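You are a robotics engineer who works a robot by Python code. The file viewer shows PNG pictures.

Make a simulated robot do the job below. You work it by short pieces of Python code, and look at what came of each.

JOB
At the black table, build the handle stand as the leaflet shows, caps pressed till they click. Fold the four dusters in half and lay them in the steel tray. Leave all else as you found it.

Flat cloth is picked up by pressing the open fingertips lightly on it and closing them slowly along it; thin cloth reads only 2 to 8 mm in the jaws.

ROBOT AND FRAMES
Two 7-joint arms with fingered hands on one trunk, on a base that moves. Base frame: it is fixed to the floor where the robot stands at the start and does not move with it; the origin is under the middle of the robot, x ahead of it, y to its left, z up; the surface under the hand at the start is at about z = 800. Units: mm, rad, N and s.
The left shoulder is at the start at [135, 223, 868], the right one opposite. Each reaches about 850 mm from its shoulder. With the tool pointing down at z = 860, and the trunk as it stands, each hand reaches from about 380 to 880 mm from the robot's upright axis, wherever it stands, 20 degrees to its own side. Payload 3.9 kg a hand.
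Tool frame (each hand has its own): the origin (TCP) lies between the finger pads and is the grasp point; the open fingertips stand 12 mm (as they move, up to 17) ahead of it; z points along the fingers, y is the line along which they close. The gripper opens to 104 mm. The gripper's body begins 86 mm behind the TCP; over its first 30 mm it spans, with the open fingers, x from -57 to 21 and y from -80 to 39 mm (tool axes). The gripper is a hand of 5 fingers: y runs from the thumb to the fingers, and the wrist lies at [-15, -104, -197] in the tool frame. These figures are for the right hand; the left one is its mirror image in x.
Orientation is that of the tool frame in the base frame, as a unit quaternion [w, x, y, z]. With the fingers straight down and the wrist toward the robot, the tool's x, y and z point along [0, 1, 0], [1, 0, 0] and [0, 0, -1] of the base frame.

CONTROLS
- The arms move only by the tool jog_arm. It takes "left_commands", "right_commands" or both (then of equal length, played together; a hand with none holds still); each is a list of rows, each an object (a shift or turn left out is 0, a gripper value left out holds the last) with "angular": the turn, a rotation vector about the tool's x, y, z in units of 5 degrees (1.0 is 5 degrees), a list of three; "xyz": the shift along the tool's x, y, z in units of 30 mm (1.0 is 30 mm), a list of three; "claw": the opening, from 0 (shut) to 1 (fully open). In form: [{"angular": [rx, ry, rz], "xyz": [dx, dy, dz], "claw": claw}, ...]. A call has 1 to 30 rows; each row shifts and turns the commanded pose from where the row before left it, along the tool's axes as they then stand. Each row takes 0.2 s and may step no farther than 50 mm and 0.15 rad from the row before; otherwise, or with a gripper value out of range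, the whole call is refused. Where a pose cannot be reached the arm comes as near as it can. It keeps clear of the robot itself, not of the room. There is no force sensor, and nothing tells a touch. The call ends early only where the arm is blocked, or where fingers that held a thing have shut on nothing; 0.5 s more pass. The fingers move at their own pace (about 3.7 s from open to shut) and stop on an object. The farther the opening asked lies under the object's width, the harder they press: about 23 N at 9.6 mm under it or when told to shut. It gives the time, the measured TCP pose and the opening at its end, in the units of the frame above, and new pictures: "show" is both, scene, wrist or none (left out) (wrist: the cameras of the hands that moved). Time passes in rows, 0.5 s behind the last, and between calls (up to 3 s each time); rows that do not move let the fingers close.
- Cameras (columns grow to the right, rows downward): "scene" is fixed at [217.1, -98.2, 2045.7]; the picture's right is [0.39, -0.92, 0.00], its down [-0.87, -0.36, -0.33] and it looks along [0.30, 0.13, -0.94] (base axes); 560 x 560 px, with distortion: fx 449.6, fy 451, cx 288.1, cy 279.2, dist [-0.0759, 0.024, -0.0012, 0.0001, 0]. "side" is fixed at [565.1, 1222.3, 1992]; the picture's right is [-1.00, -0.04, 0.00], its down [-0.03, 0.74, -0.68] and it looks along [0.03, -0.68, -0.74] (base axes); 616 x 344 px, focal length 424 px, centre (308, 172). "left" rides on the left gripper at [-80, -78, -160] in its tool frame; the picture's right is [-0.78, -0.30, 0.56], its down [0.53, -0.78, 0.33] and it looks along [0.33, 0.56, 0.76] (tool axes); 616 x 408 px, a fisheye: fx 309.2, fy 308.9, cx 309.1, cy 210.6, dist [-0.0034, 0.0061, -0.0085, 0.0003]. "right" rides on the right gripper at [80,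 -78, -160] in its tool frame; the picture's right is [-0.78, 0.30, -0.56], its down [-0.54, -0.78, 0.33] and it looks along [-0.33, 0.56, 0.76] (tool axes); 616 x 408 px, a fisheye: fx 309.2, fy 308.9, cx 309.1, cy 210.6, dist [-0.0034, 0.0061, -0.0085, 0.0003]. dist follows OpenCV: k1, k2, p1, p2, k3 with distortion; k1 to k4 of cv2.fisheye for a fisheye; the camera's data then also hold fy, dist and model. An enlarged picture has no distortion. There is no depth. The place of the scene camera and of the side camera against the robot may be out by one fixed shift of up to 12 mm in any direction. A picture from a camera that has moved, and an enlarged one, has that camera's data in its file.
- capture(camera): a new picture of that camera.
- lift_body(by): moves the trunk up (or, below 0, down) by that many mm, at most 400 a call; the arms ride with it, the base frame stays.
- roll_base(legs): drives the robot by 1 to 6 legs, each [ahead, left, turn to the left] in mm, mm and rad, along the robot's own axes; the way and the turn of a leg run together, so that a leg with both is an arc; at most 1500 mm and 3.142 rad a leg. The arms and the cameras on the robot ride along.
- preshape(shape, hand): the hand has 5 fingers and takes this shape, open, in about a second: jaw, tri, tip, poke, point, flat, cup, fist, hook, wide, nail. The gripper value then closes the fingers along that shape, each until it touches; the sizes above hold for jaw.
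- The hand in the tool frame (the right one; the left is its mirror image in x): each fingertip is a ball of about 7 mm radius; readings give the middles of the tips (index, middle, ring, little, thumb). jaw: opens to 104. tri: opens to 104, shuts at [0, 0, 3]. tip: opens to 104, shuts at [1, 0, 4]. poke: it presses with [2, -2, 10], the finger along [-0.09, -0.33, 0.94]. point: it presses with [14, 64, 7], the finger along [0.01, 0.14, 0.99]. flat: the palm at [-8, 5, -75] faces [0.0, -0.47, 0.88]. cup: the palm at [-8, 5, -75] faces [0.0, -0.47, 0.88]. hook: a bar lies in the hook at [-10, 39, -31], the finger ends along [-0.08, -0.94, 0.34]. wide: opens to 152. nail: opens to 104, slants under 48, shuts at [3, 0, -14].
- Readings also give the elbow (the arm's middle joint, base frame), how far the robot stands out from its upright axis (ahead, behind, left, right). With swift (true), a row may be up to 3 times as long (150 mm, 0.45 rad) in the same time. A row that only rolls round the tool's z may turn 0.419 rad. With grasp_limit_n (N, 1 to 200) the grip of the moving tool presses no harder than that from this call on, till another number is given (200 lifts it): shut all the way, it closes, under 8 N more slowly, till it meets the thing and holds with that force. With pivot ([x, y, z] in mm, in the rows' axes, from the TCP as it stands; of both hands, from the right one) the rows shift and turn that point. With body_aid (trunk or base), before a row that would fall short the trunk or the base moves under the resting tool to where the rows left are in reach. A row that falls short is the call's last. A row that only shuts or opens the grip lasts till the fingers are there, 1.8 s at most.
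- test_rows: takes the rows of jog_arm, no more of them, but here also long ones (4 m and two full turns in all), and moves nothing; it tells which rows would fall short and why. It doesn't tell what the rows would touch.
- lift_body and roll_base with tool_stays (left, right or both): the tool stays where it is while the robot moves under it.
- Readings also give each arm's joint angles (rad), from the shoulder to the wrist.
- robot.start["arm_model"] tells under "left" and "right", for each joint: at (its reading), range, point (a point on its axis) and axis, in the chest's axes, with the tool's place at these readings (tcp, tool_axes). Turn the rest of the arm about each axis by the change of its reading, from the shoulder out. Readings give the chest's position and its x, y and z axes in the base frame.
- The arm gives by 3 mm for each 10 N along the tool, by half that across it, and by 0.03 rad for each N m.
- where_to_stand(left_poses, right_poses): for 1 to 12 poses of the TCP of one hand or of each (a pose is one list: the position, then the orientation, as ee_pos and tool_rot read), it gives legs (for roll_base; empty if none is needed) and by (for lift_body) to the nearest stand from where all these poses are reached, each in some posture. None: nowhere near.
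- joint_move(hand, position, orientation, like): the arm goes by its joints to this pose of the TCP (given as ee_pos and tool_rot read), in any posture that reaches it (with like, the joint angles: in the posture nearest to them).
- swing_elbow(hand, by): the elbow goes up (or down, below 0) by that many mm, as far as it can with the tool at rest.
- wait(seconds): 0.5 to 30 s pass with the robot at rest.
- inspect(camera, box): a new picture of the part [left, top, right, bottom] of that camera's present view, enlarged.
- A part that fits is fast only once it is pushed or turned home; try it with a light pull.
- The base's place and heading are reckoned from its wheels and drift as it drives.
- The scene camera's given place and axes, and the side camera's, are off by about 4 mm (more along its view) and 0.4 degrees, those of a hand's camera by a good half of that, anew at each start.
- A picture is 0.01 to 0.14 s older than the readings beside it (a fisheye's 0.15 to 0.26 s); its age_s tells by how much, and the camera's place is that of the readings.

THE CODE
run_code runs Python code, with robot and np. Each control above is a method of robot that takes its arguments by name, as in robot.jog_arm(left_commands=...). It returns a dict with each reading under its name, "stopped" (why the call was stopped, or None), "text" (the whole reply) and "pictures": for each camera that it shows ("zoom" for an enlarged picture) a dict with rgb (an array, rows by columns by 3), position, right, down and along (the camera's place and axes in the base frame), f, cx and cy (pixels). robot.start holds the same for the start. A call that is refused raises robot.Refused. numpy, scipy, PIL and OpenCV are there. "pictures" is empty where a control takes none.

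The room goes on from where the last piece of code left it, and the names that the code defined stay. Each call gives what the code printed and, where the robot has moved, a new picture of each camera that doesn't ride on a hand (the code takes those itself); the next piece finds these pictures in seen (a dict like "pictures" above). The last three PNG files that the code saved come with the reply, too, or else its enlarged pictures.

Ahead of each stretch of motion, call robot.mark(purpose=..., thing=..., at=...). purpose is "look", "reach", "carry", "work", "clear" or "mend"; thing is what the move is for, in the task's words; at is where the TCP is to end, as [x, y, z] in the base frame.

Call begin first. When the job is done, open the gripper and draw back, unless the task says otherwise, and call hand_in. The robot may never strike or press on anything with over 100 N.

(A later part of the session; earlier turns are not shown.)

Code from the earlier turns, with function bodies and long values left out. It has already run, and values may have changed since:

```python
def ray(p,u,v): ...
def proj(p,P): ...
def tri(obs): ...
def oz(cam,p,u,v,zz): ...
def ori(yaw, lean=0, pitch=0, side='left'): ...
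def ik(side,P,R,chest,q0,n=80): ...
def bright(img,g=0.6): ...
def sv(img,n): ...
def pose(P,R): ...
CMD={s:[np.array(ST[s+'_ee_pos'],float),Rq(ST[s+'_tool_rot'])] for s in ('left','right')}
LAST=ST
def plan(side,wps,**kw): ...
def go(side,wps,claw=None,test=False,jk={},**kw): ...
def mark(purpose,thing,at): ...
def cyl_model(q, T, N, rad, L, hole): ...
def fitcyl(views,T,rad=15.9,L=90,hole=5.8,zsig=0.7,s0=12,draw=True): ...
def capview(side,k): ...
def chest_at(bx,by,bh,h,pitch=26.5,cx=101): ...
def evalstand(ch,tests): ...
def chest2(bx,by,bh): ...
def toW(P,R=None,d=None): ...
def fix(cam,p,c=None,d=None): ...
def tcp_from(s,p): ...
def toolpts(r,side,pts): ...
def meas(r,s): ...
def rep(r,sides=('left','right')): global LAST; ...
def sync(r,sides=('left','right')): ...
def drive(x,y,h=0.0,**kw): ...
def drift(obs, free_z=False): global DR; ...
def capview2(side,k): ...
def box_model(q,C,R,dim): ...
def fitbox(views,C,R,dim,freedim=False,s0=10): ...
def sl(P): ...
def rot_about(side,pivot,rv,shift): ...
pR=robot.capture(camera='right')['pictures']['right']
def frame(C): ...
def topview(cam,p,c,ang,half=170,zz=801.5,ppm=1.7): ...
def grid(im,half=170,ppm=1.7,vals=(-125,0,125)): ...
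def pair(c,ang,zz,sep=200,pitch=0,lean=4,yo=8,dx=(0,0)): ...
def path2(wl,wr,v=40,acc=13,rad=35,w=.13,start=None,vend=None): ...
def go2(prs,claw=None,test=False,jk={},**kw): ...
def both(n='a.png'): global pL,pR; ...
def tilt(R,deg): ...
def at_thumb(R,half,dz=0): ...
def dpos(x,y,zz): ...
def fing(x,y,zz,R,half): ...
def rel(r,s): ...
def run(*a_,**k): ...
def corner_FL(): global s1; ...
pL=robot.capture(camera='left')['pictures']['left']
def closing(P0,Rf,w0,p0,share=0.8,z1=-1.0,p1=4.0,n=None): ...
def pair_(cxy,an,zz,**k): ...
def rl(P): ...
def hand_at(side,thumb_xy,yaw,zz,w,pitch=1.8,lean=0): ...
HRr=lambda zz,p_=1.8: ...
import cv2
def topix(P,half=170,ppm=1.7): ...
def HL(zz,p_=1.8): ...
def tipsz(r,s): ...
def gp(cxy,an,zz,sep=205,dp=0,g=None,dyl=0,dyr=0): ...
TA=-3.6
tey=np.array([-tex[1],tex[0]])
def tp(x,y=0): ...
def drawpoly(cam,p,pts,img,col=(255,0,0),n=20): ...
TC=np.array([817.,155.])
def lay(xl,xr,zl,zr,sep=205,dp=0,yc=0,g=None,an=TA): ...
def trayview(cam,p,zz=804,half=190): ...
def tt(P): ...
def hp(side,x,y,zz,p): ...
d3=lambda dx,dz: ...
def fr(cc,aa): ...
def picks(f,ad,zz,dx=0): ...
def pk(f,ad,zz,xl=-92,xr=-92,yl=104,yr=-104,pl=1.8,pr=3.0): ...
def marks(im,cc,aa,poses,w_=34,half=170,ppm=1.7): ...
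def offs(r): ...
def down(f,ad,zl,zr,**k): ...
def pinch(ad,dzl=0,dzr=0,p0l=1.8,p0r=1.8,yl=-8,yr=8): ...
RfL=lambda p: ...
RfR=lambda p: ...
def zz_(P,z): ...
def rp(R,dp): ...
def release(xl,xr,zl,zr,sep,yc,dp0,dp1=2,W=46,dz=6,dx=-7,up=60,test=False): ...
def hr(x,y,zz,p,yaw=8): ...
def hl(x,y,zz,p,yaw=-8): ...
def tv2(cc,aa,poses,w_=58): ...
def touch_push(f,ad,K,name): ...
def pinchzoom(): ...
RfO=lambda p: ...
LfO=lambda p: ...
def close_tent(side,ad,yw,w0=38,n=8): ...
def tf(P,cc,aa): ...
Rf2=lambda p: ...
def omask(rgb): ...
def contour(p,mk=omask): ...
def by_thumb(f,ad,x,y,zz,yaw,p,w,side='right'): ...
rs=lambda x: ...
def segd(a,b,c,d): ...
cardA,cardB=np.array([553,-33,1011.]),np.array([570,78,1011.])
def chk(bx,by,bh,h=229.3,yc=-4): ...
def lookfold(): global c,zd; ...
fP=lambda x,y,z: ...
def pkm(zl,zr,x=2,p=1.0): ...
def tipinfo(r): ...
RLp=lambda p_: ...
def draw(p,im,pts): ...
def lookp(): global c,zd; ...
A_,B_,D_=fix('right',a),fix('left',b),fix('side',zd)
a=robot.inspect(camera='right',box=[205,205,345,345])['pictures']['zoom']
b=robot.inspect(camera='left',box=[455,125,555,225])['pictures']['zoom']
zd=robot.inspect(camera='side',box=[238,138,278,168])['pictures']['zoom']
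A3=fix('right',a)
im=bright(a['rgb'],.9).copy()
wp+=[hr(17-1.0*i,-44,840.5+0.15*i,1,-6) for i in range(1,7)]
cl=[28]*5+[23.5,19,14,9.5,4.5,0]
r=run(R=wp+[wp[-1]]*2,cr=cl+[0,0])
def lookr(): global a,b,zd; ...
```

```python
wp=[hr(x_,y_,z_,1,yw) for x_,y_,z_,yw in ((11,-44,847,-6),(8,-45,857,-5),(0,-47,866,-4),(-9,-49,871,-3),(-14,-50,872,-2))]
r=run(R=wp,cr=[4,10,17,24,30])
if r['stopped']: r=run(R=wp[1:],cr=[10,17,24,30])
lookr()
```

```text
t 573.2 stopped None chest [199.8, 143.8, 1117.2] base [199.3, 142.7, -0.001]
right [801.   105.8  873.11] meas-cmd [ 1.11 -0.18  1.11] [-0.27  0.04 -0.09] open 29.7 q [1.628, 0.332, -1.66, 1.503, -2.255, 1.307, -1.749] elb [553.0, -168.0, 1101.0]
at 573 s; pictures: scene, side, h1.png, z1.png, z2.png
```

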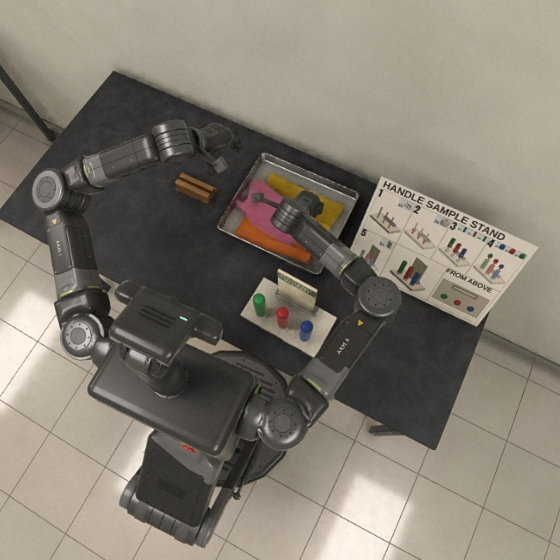

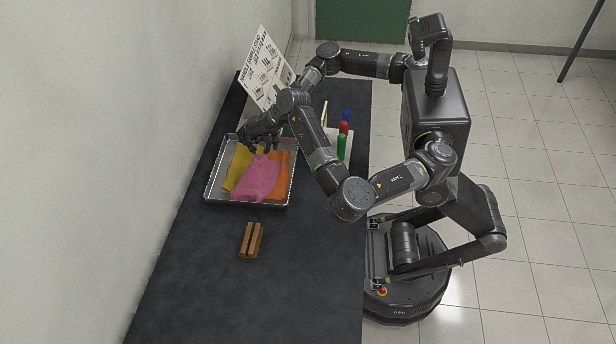

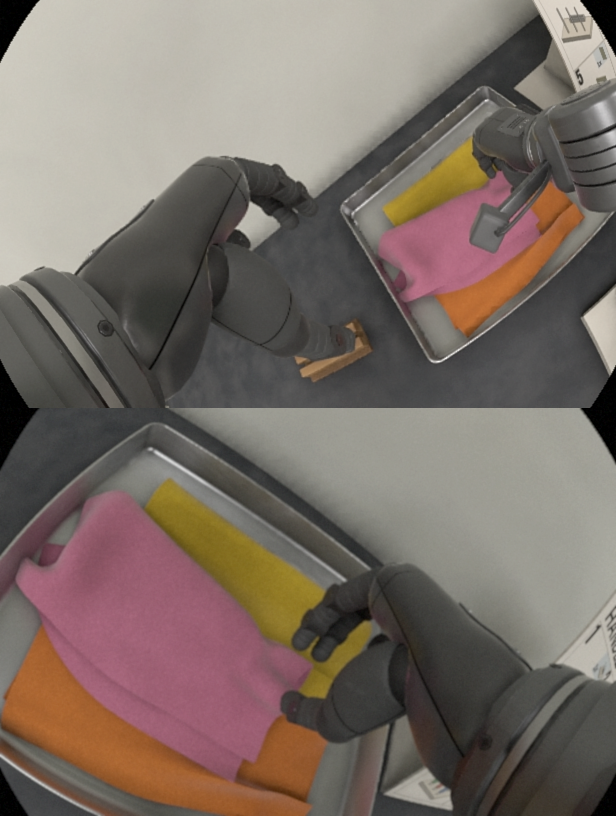

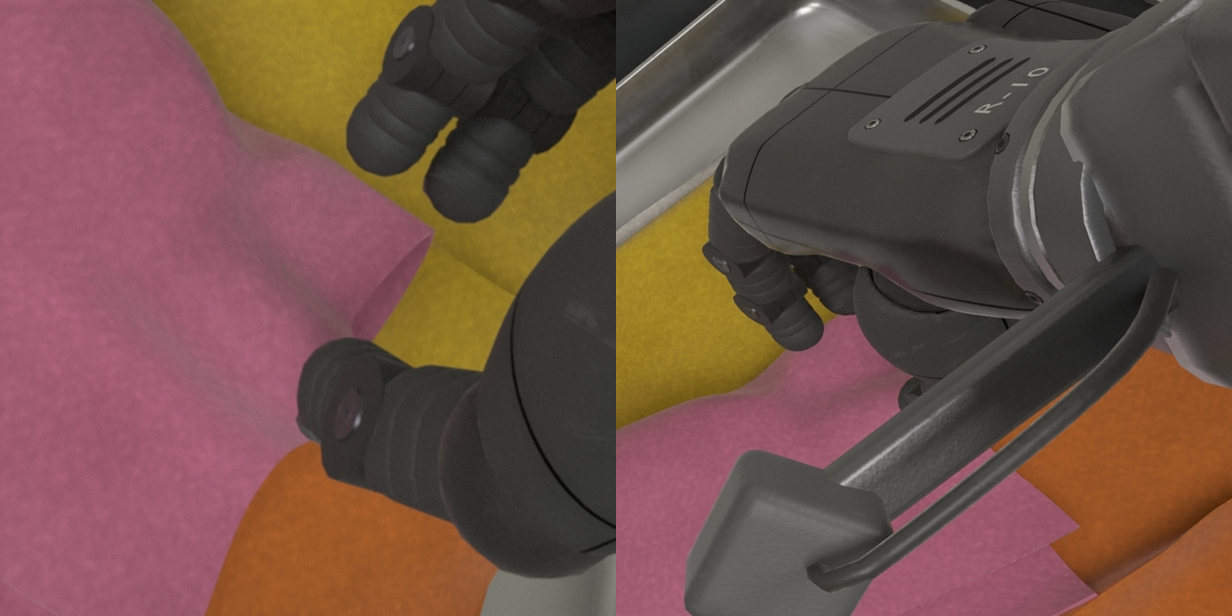

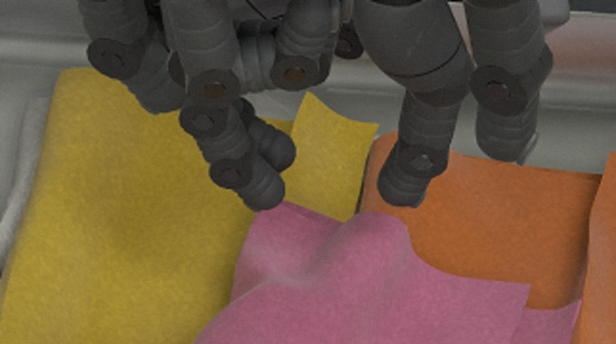

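```python
D_=fix('side',zd); A3=fix('right',a)
def ony(p,u,v,yy):
    o,d=ray(p,u,v); t=(yy-(o[:2]-TC)@tey)/(d[:2]@tey); return tt(o+t*d)
for n,(u,v),yy in (('foldend',(287,203),-76),('valley',(345,222),-72),('apex',(380,213),-66),('shoulder',(406,226),-65),('foot',(418,258),-65),('flat',(470,277),-65),('corner',(529,284),-65)): print(n,ony(D_,u,v,yy))
print('foldend',*[tt(x) if i==0 else x for i,x in enumerate(tri([(A3,433,232),(D_,287,203)]))])
# the fingertips as a check of the side camera
print([tt(t) for t in tipsz(r,'right')], ony(D_,262,188,tt(tipsz(r,'right')[0])[1]), ony(D_,402,186,tt(tipsz(r,'right')[2])[1]))
```

```text
foldend [  5.1 -76.  833.1]
valley [-15.2 -72.  830.1]
apex [-29.1 -66.  841.8]
shoulder [-37.7 -65.  837.6]
foot [-40.7 -65.  822.6]
flat [-57.8 -65.  815.3]
corner [-77.8 -65.  814. ]
foldend [  3.6 -63.8 849.5] [3.74 3.74]
[array([  9.4, -41.4, 870. ]), array([  9. , -59.7, 869.2]), array([-36. , -49.5, 870.4])] [  2.8 -41.4 874.7] [-41.7 -49.5 872.1]
at 573 s; pictures: none, as the robot has not moved
```

```python
wp=[hr(x_,y_,z_,p_,0) for x_,y_,z_,p_ in ((-20,-53,862,4),(-24,-55,849,7),(-25,-55,839,9),(-25,-55,833.5,9.5),(-25,-55,831.5,9.5))]
wp+=[hr(-25-1.15*i,-55,831.5+0.1*i,9.5-0.7*i,0) for i in range(1,7)]
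cl=[29]*5+[24,19,14,9.5,4.5,0]
r=run(R=wp+[wp[-1]]*2,cr=cl+[0,0])
print([tt(t) for t in tipsz(r,'right')],r['right_fingertips'])
lookr()
```

```text
t 576.3 stopped None chest [199.7, 143.8, 1117.2] base [199.3, 142.7, -0.001]
right [783.2  102.53 832.91] meas-cmd [1.49 0.42 0.81] [-0.   -0.21 -0.06] open 0.0 q [1.559, 0.377, -1.726, 1.625, -2.438, 1.267, -1.621] elb [547.0, -183.0, 1079.0]
[array([-27.3, -47.2, 828.6]), array([-25.6, -63.3, 827.8]), array([-37.2, -56.5, 828.3])] [[7.3, 2.7, 4.6], [-8.8, 4.4, 5.6], [-24.9, -6.7, -58.3], [-35.3, -7.6, -64.9], [-2.1, -7.2, 3.9]]
at 576 s; pictures: scene, side, h1.png, z1.png, z2.png
```

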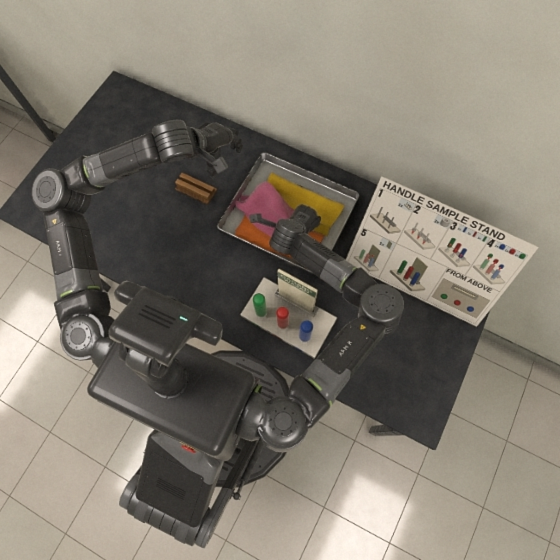

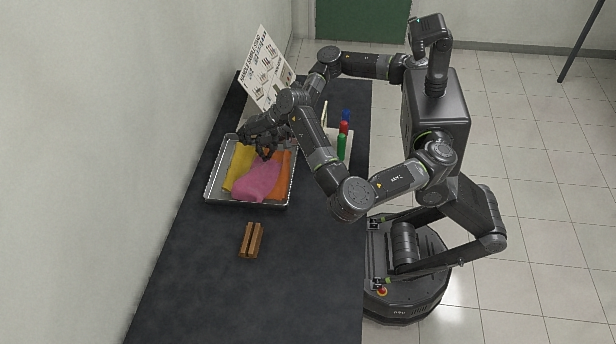

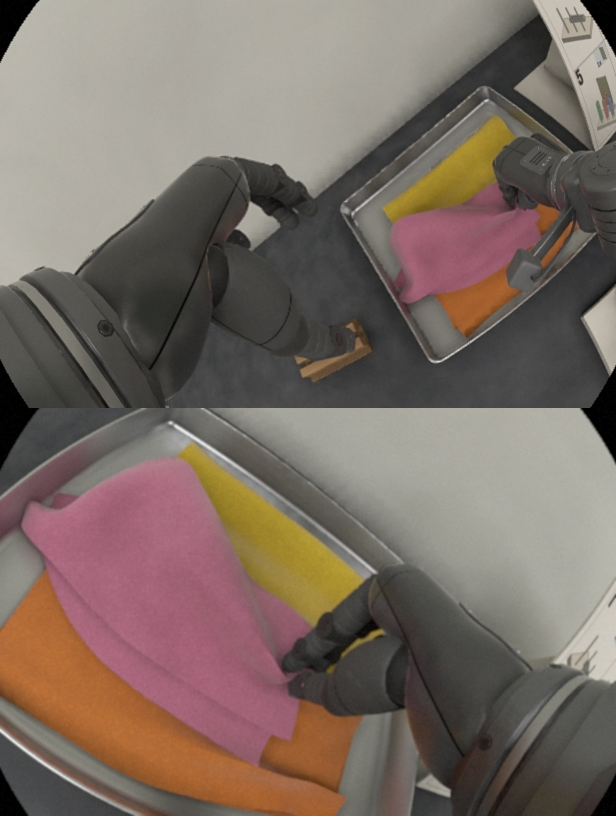

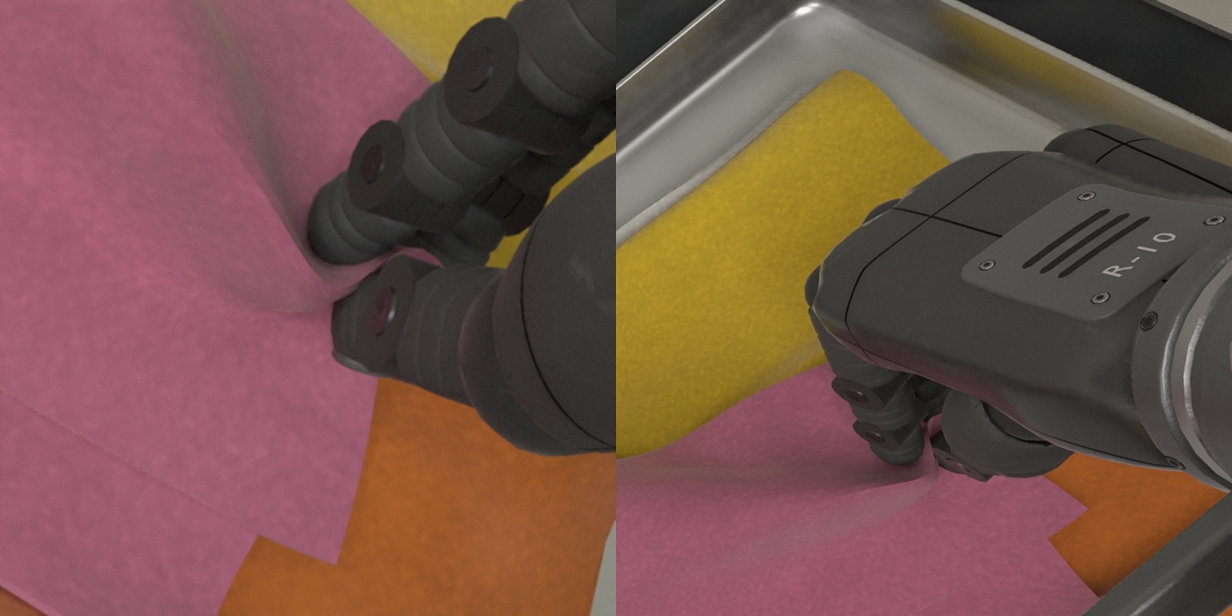

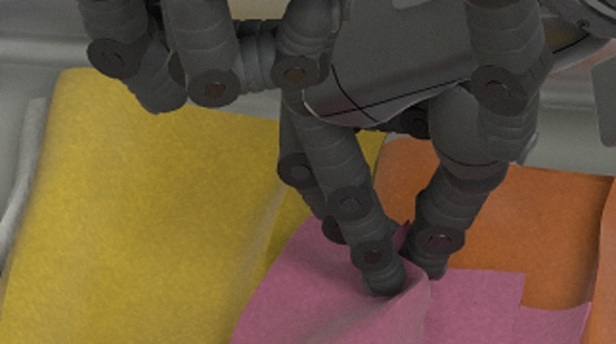

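```python
c=robot.inspect(camera='scene',box=[222,165,332,275])['pictures']['zoom']
b=robot.inspect(camera='left',box=[370,160,560,330])['pictures']['zoom']
zd=robot.inspect(camera='side',box=[218,150,298,208])['pictures']['zoom']
sv(np.hstack([rs(c),rs(b)]),'z1.png'); sv(bright(zd['rgb'],.9),'z2.png')
sv(np.hstack([trayview('left',pL,818),trayview('right',pR,818)]),'t.png')
```

```text
at 576 s; pictures: z1.png, z2.png, t.png
```

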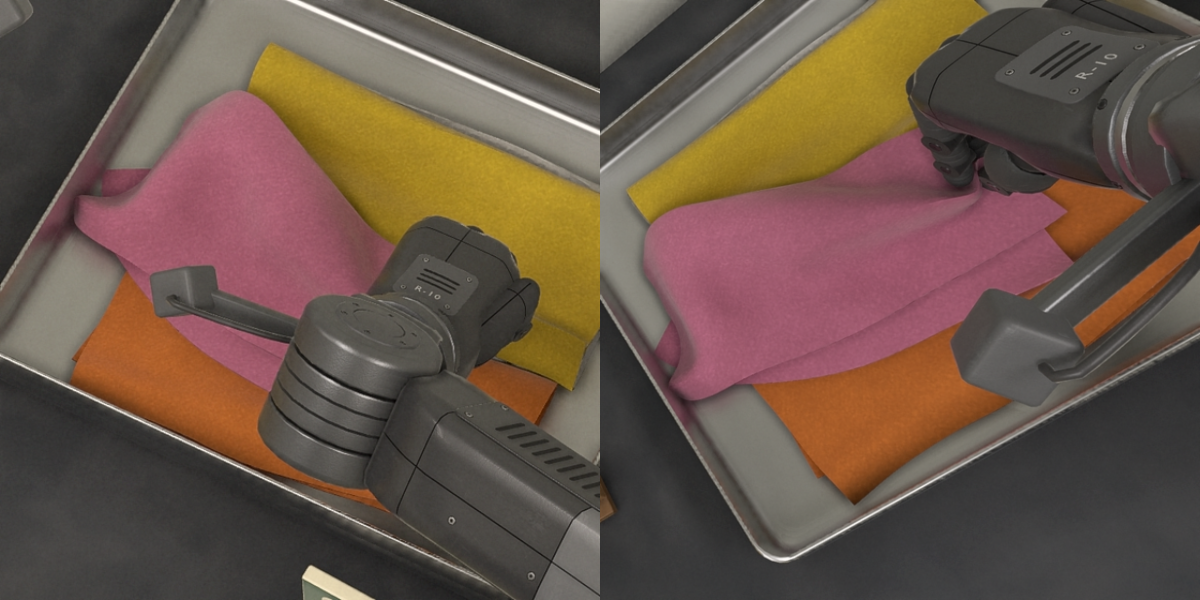

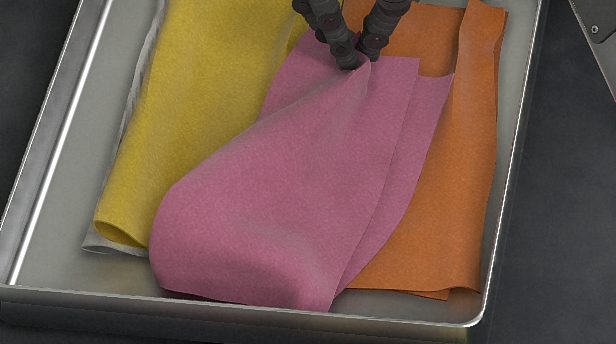

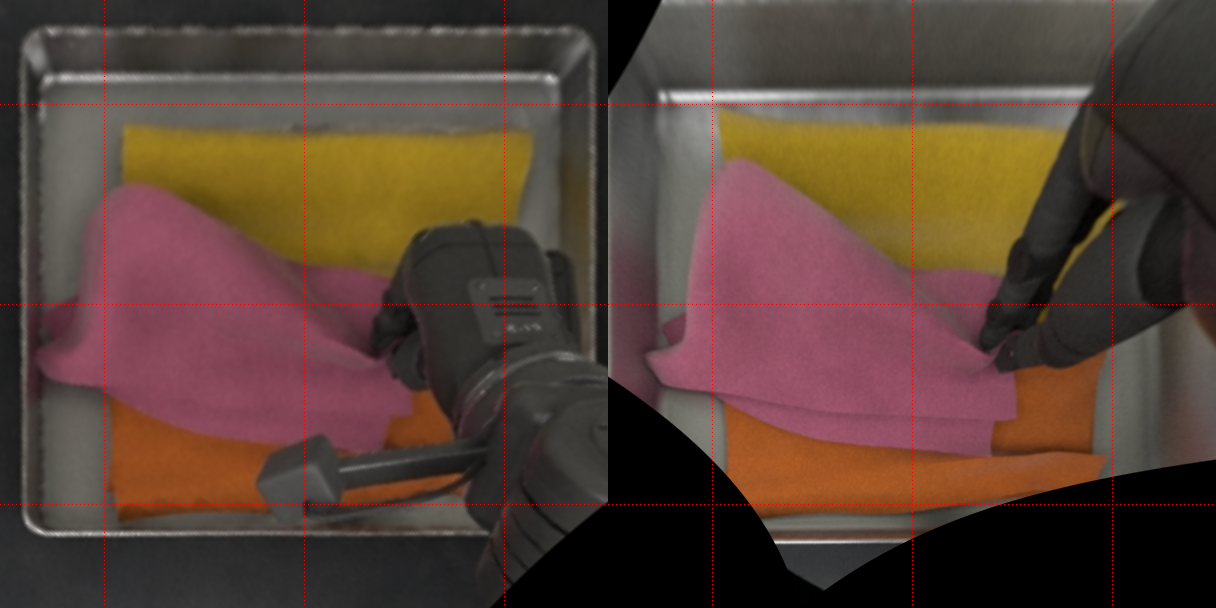

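```python
mark('mend','pink duster',hr(-28,-108,845,4,0)[0])
wp=[hr(x_,y_,z_,4,0) for x_,y_,z_ in ((-32,-56,837),(-31,-59,843),(-30.5,-65,847),(-30,-72,849),(-29.5,-79,850),(-29,-85,850))]
r=run(R=wp,cr=0)
def lookt():
    global c,b,zd
    both('h1.png')
    c=robot.inspect(camera='scene',box=[222,165,332,275])['pictures']['zoom']
    b=robot.inspect(camera='left',box=[370,160,590,330])['pictures']['zoom']
    zd=robot.inspect(camera='side',box=[218,145,298,208])['pictures']['zoom']
    sv(np.hstack([rs(c),rs(b)]),'z1.png'); sv(bright(zd['rgb'],.9),'z2.png')
    sv(np.hstack([trayview('left',pL,818),trayview('right',pR,818)]),'t.png')
lookt()
```

```text
t 578.1 stopped None chest [199.7, 143.6, 1117.2] base [199.3, 142.7, -0.001]
right [783.64  71.43 850.81] meas-cmd [ 0.92 -0.56  0.81] [-0.12 -0.13 -0.15] open 0.0 q [1.595, 0.464, -1.709, 1.669, -2.374, 1.258, -1.688] elb [538.0, -209.0, 1091.0]
at 578 s; pictures: scene, side, z1.png, z2.png, t.png
```

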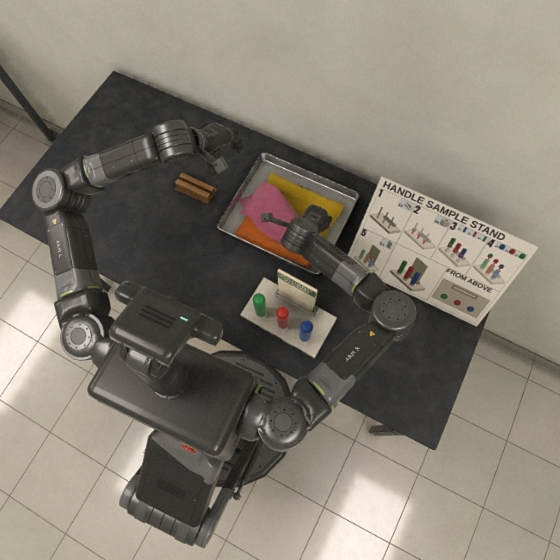

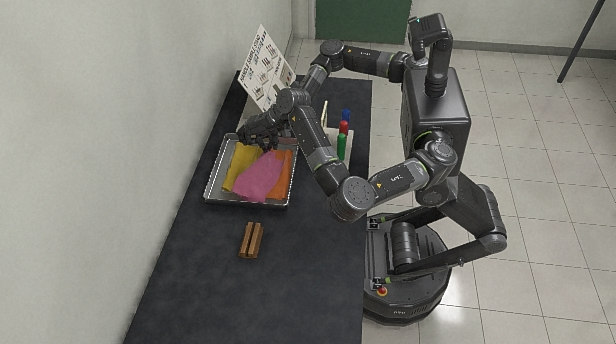

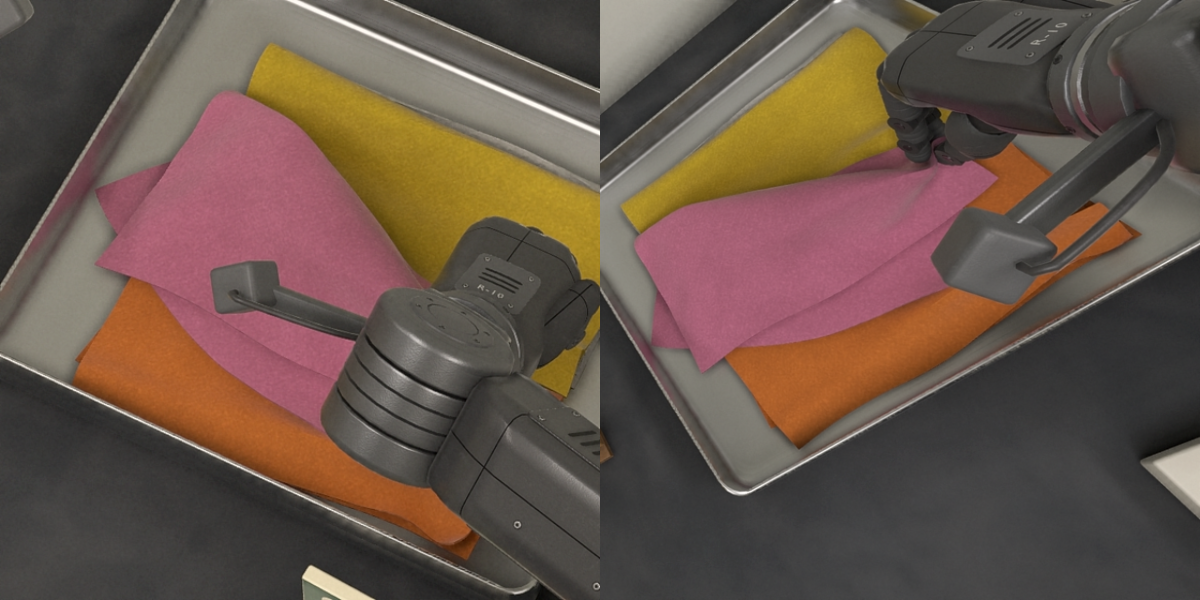

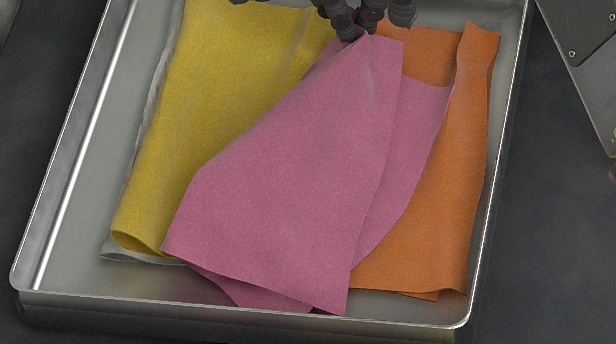

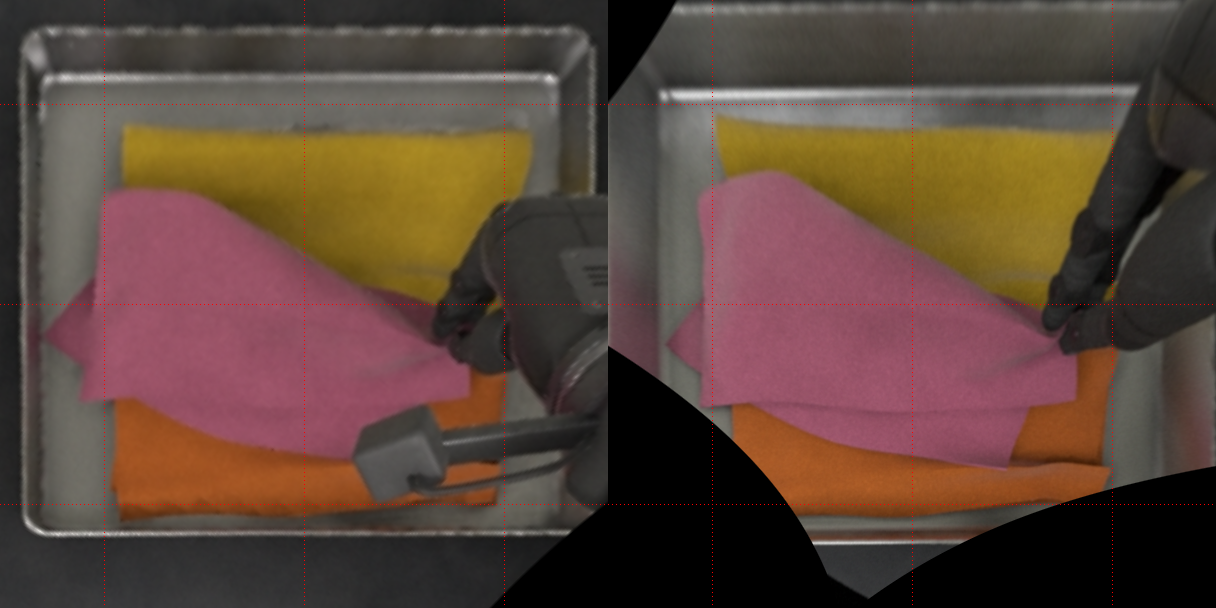

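```python
def thl(x,y,zz,p=9,yaw=-4,w=14):
    R=ori(TA+yaw,0,p,'left'); return (np.r_[tp(x,y),zz]-R@np.array([0,-(w/2+7.5),3.]),R)
mark('mend','pink duster',thl(-50,149,811)[0])
wp=[thl(-24,148,930),thl(-18,148,852)]
go('left',wp,claw=14,test=True,v=34,acc=11)
ps=plan('left',wp,v=30,acc=10)
r=run(L=ps,cl=[max(14,79-7*i) for i in range(1,len(ps)+1)])
print([tt(t) for t in tipsz(r,'left')], offs(r))
both('h1.png')
sv(np.hstack([trayview('left',pL,804,200),trayview('right',pR,804,200)]),'t.png')
zd=robot.inspect(camera='side',box=[225,172,285,210])['pictures']['zoom']; sv(bright(zd['rgb'],.9),'z2.png')
```

```text
every row is in reach
left fingertips at the last pose, as now bent (base frame): [[863.0, 289.0, 859.0], [866.0, 305.0, 859.0], [808.0, 330.0, 910.0], [807.0, 341.0, 916.0], [775.0, 310.0, 846.0]] rows 10
t 580.8 stopped None chest [199.7, 143.6, 1117.6] base [199.3, 142.7, -0.001]
left [821.53 304.37 856.61] meas-cmd [-0.53  2.36 -0.62] [-0.2   0.23 -0.08] open 12.9 q [1.449, 0.721, -1.51, 1.651, 0.744, -0.99, 1.026] elb [491.0, 567.0, 1061.0]
[array([  8.1, 139. , 854.6]), array([ 10.5, 156.4, 854.5]), array([-19.2, 150.3, 851.4])] {'left': array([-0.53,  2.36, -0.62]), 'right': array([ 0.92, -0.26,  1.11])}
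at 581 s; pictures: scene, side, h1.png, t.png, z2.png
```

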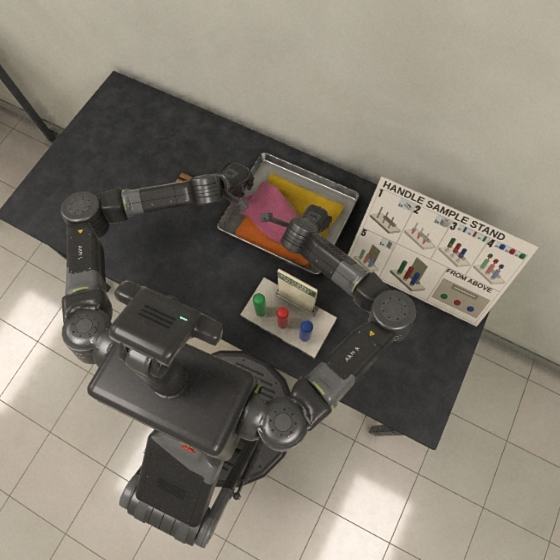

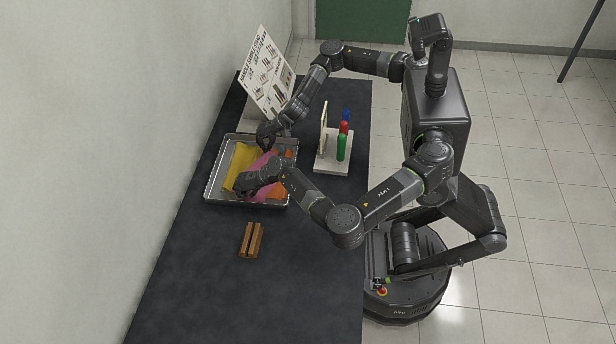

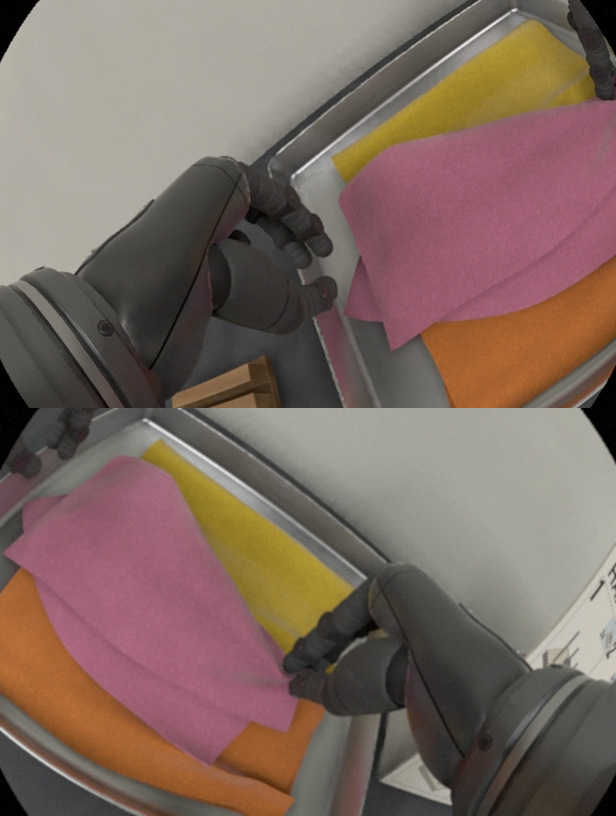

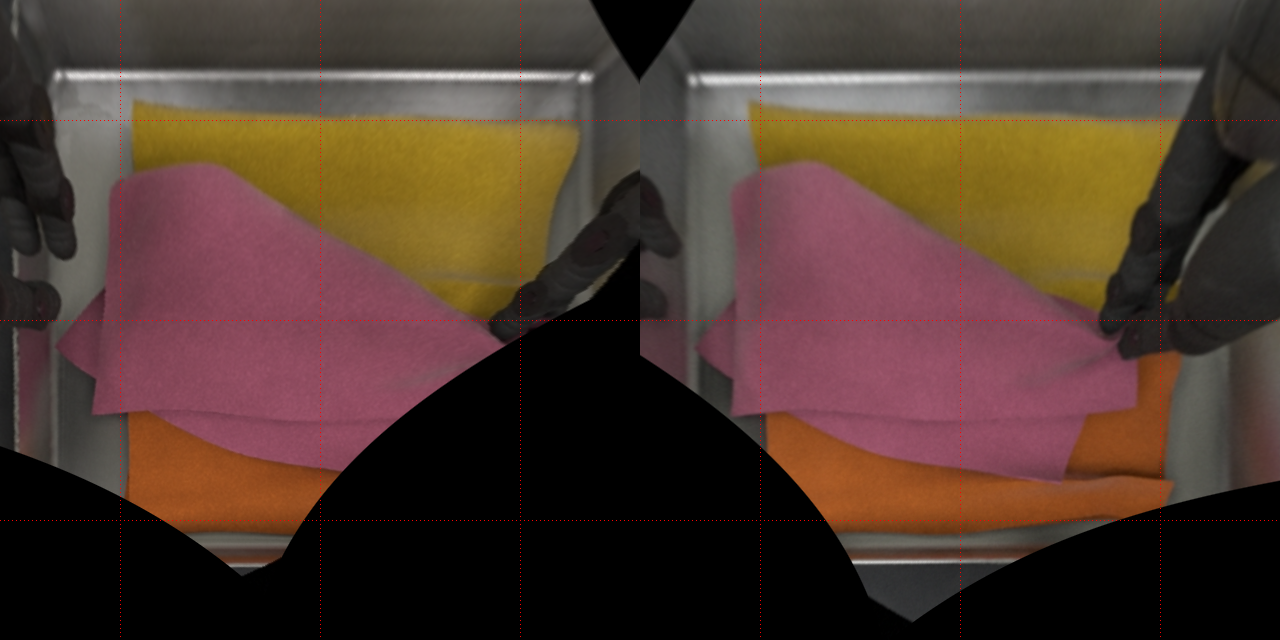

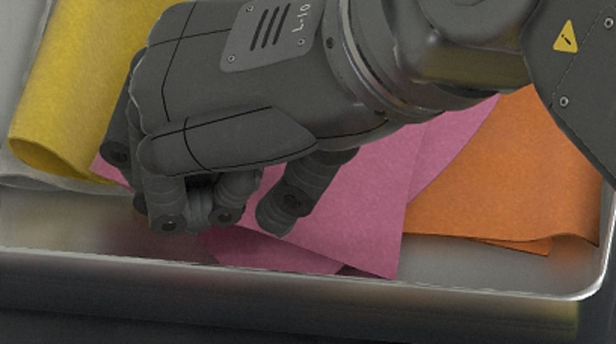

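```python
wp=[thl(-15,147,z_,p_) for z_,p_ in ((842,10),(829,11),(820,12),(815,12),(812.5,12),(811,12))]
r=run(L=wp,cl=14)
d_=(meas(r,'left')[0]-CMD['left'][0])[2]; print('dz',d_,[tt(t) for t in tipsz(r,'left')],r['left_fingertips'][4])
both('h1.png')
```

```text
t 582.3 stopped None chest [198.6, 143.5, 1116.8] base [199.3, 142.7, -0.001]
left [823.83 302.16 819.91] meas-cmd [-0.87  1.31  2.96] [-0.08  0.04 -0.25] open 13.9 q [1.374, 0.712, -1.541, 1.634, 0.585, -0.911, 1.122] elb [488.0, 565.0, 1040.0]
dz 2.9609753429696184 [array([ 11.8, 137.5, 819. ]), array([ 13. , 154.3, 818.7]), array([-15.1, 148.3, 814.6])] [0.1, -13.6, 2.5]
at 582 s; pictures: scene, side, h1.png
```

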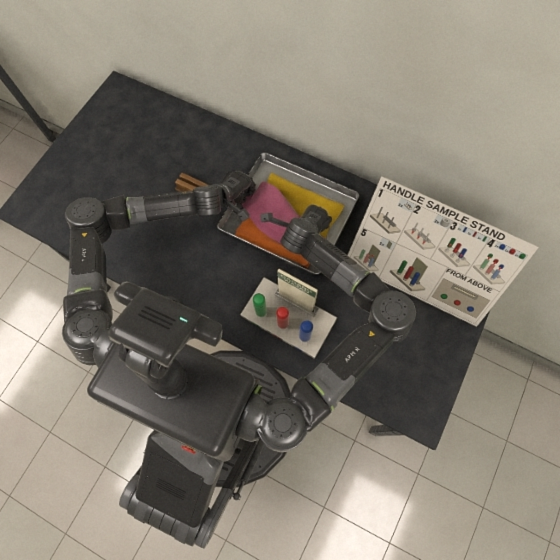

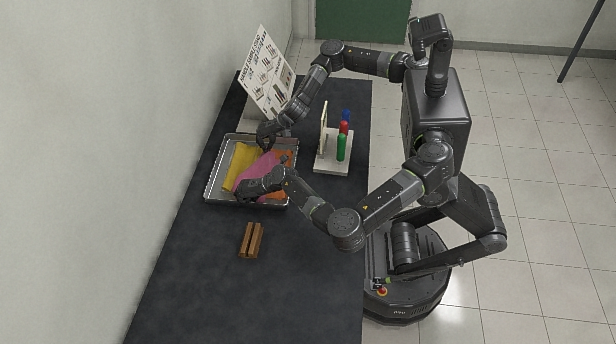

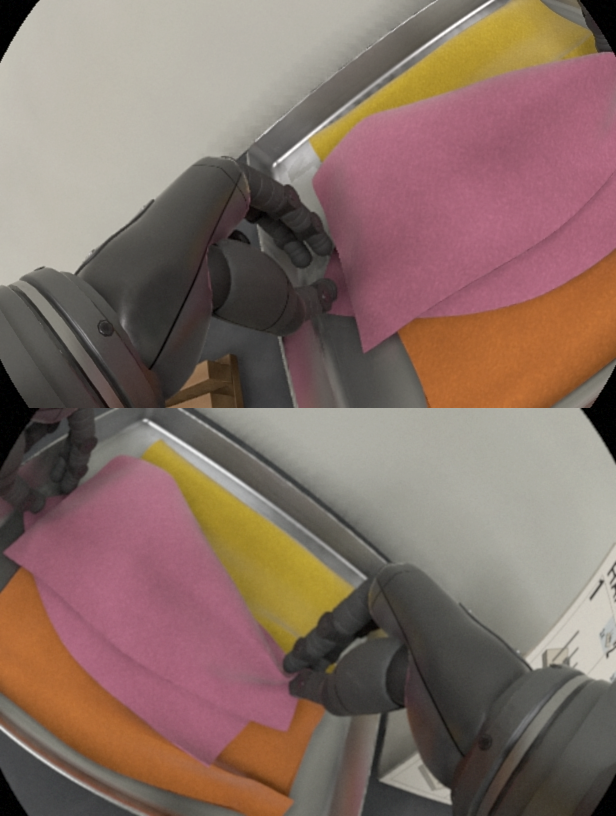

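```python
wp=[thl(x_,147,812.9,12) for x_ in (-15.5,-19,-25,-32,-39,-46,-51,-53)]
r=run(L=wp,cl=14)
d_=(meas(r,'left')[0]-CMD['left'][0])[2]; print('dz',d_,[tt(t) for t in tipsz(r,'left')])
both('h1.png')
sv(np.hstack([trayview('left',pL,808,200),trayview('right',pR,808,200)]),'t.png')
zd=robot.inspect(camera='side',box=[218,145,298,208])['pictures']['zoom']; sv(bright(zd['rgb'],.9),'z2.png')
```

```text
t 584.5 stopped None chest [199.5, 143.5, 1116.7] base [199.3, 142.7, -0.001]
left [787.23 305.32 820.21] meas-cmd [0.46 2.08 1.36] [-0.   -0.04 -0.24] open 14.5 q [1.34, 0.787, -1.527, 1.796, 0.522, -0.979, 1.185] elb [471.0, 584.0, 1037.0]
dz 1.3609753429695957 [array([-24.9, 138.4, 819.3]), array([-23.7, 155.1, 819. ]), array([-53.2, 149.1, 813.4])]
at 585 s; pictures: scene, side, h1.png, t.png, z2.png
```

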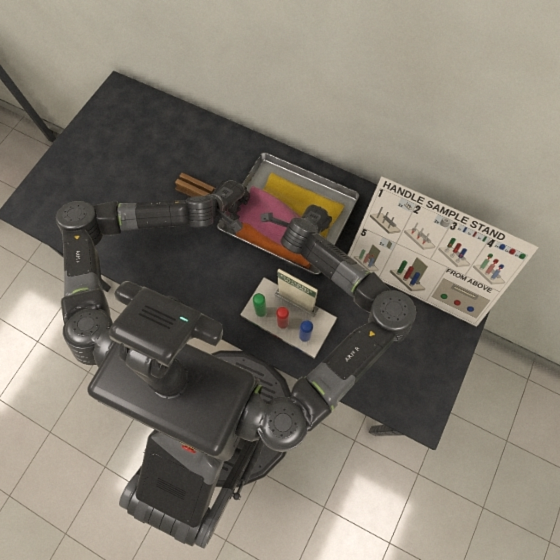

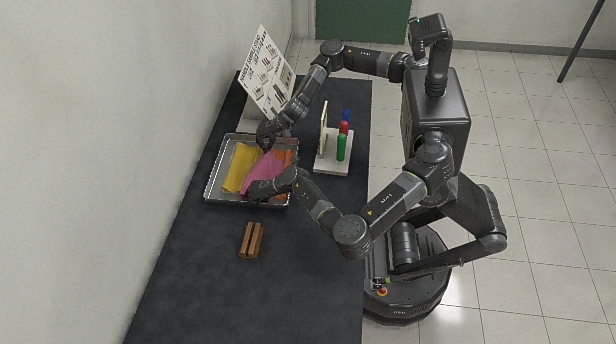

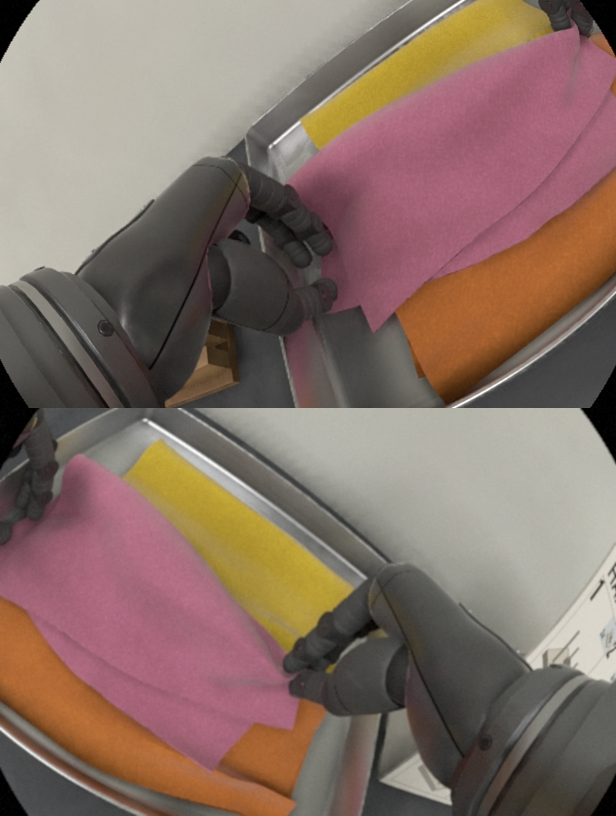

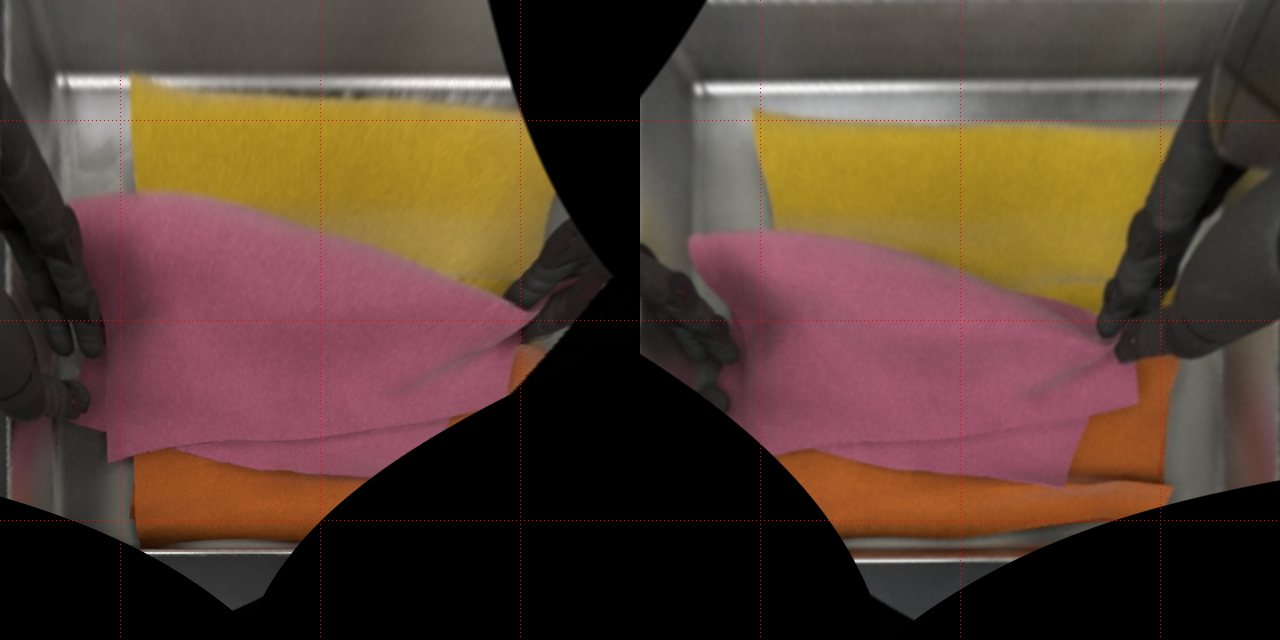

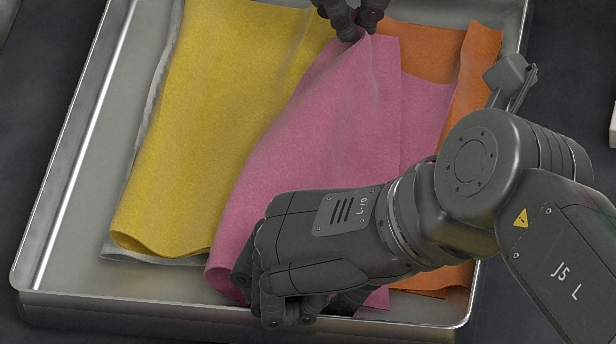

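```python
def clr(P,R,q=None):
    q,e,m,pts=ik('right',P,R,chest2(199.3,142.8,0),q if q is not None else LAST['right_joint angles'],40)
    return round(e,1),round(m,2),int(segd(pts[3],pts[5],cardA,cardB)),np.round(pts[3]),np.round(pts[5])
print(clr(*CMD['right']),LAST['right_elbow'])
for p_ in (4,-15,-25,-35): print(p_,clr(*hr(-70,-48,842,p_,-12)))
L_,R_=fix('left',pL),fix('right',pR)
for n,ob in dict(topR=[(R_,293,729-408),(fix('side',zd),399,37)],lowR=[(R_,213,770-408),(fix('side',zd),451,84)]).items():
    X,e=tri(ob); print(n,tt(X),e)
print(tt(oz('left',pL,373,331,807)),tt(oz('right',pR,213,362,815)))
```

```text
(np.float64(0.0), np.float64(0.56), 86, array([ 541., -202., 1117.]), array([ 664.,   64., 1040.])) [538.0, -209.0, 1091.0]
4 (np.float64(0.0), np.float64(0.62), 59, array([ 557., -147., 1137.]), array([ 626.,  129., 1032.]))
-15 (np.float64(0.0), np.float64(0.68), 103, array([ 556., -154., 1120.]), array([ 692.,  110., 1060.]))
-25 (np.float64(0.0), np.float64(0.65), 109, array([ 558., -146., 1111.]), array([ 729.,  100., 1065.]))
-35 (np.float64(0.0), np.float64(0.58), 108, array([ 561., -130., 1101.]), array([ 767.,   90., 1063.]))
topR [-61.1 -99.8 828.6] [2.29 2.29]
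lowR [-105.3  -60.8  823.3] [0.5 0.5]
[-88.4 132.3 807. ] [-104.   -63.4  815. ]
at 585 s; pictures: none, as the robot has not moved
```

```python
mark('mend','pink duster',hr(-68,-50,843,-18,-12)[0])
Lw=[thl(x_,y_,z_,p_) for x_,y_,z_,p_ in ((-53,147,818,12),(-53,147,830,11),(-54,148,850,9),(-55,149,872,7),(-56,150,892,5),(-57,151,906,4),(-58,152,914,3),(-58,152,916,3))]
Rw=[CMD['right']]*2+[hr(x_,y_,z_,p_,yw) for x_,y_,z_,p_,yw in ((-31,-83,852,1,-1),(-37,-78,854,-4,-3.5),(-45,-71,854,-9,-6),(-53,-64,852,-13,-8.5),(-61,-57,849,-16,-10.5),(-66,-52,846,-18,-12),(-68,-50,844,-18,-12))]
r=run(L=Lw,R=Rw,cl=14,cr=0)
def lookt():
    global c,zd
    both('h1.png')
    c=robot.inspect(camera='scene',box=[222,165,342,285])['pictures']['zoom']
    zd=robot.inspect(camera='side',box=[218,145,298,208])['pictures']['zoom']
    sv(np.vstack([bright(zd['rgb'],.9),cv2.resize(bright(c['rgb'],.9),(616,616))]),'z2.png')
    sv(np.hstack([trayview('left',pL,812,200),trayview('right',pR,812,200)]),'t.png')
lookt()
```

```text
t 586.6 stopped None chest [199.8, 144.0, 1117.2] base [199.3, 142.7, -0.001]
left [782.84 311.13 918.81] meas-cmd [-0.02  2.68 -0.94] [ 0.19 -0.1  -0.12] open 14.2 q [1.593, 0.778, -1.485, 1.773, 0.97, -1.178, 0.96] elb [484.0, 581.0, 1099.0]
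right [746.71 109.39 845.51] meas-cmd [0.71 0.02 1.51] [ 0.    0.06 -0.13] open 0.0 q [1.587, 0.307, -1.609, 1.431, -1.963, 1.447, -1.709] elb [554.0, -160.0, 1089.0]
at 587 s; pictures: scene, side, h1.png, z2.png, t.png
```

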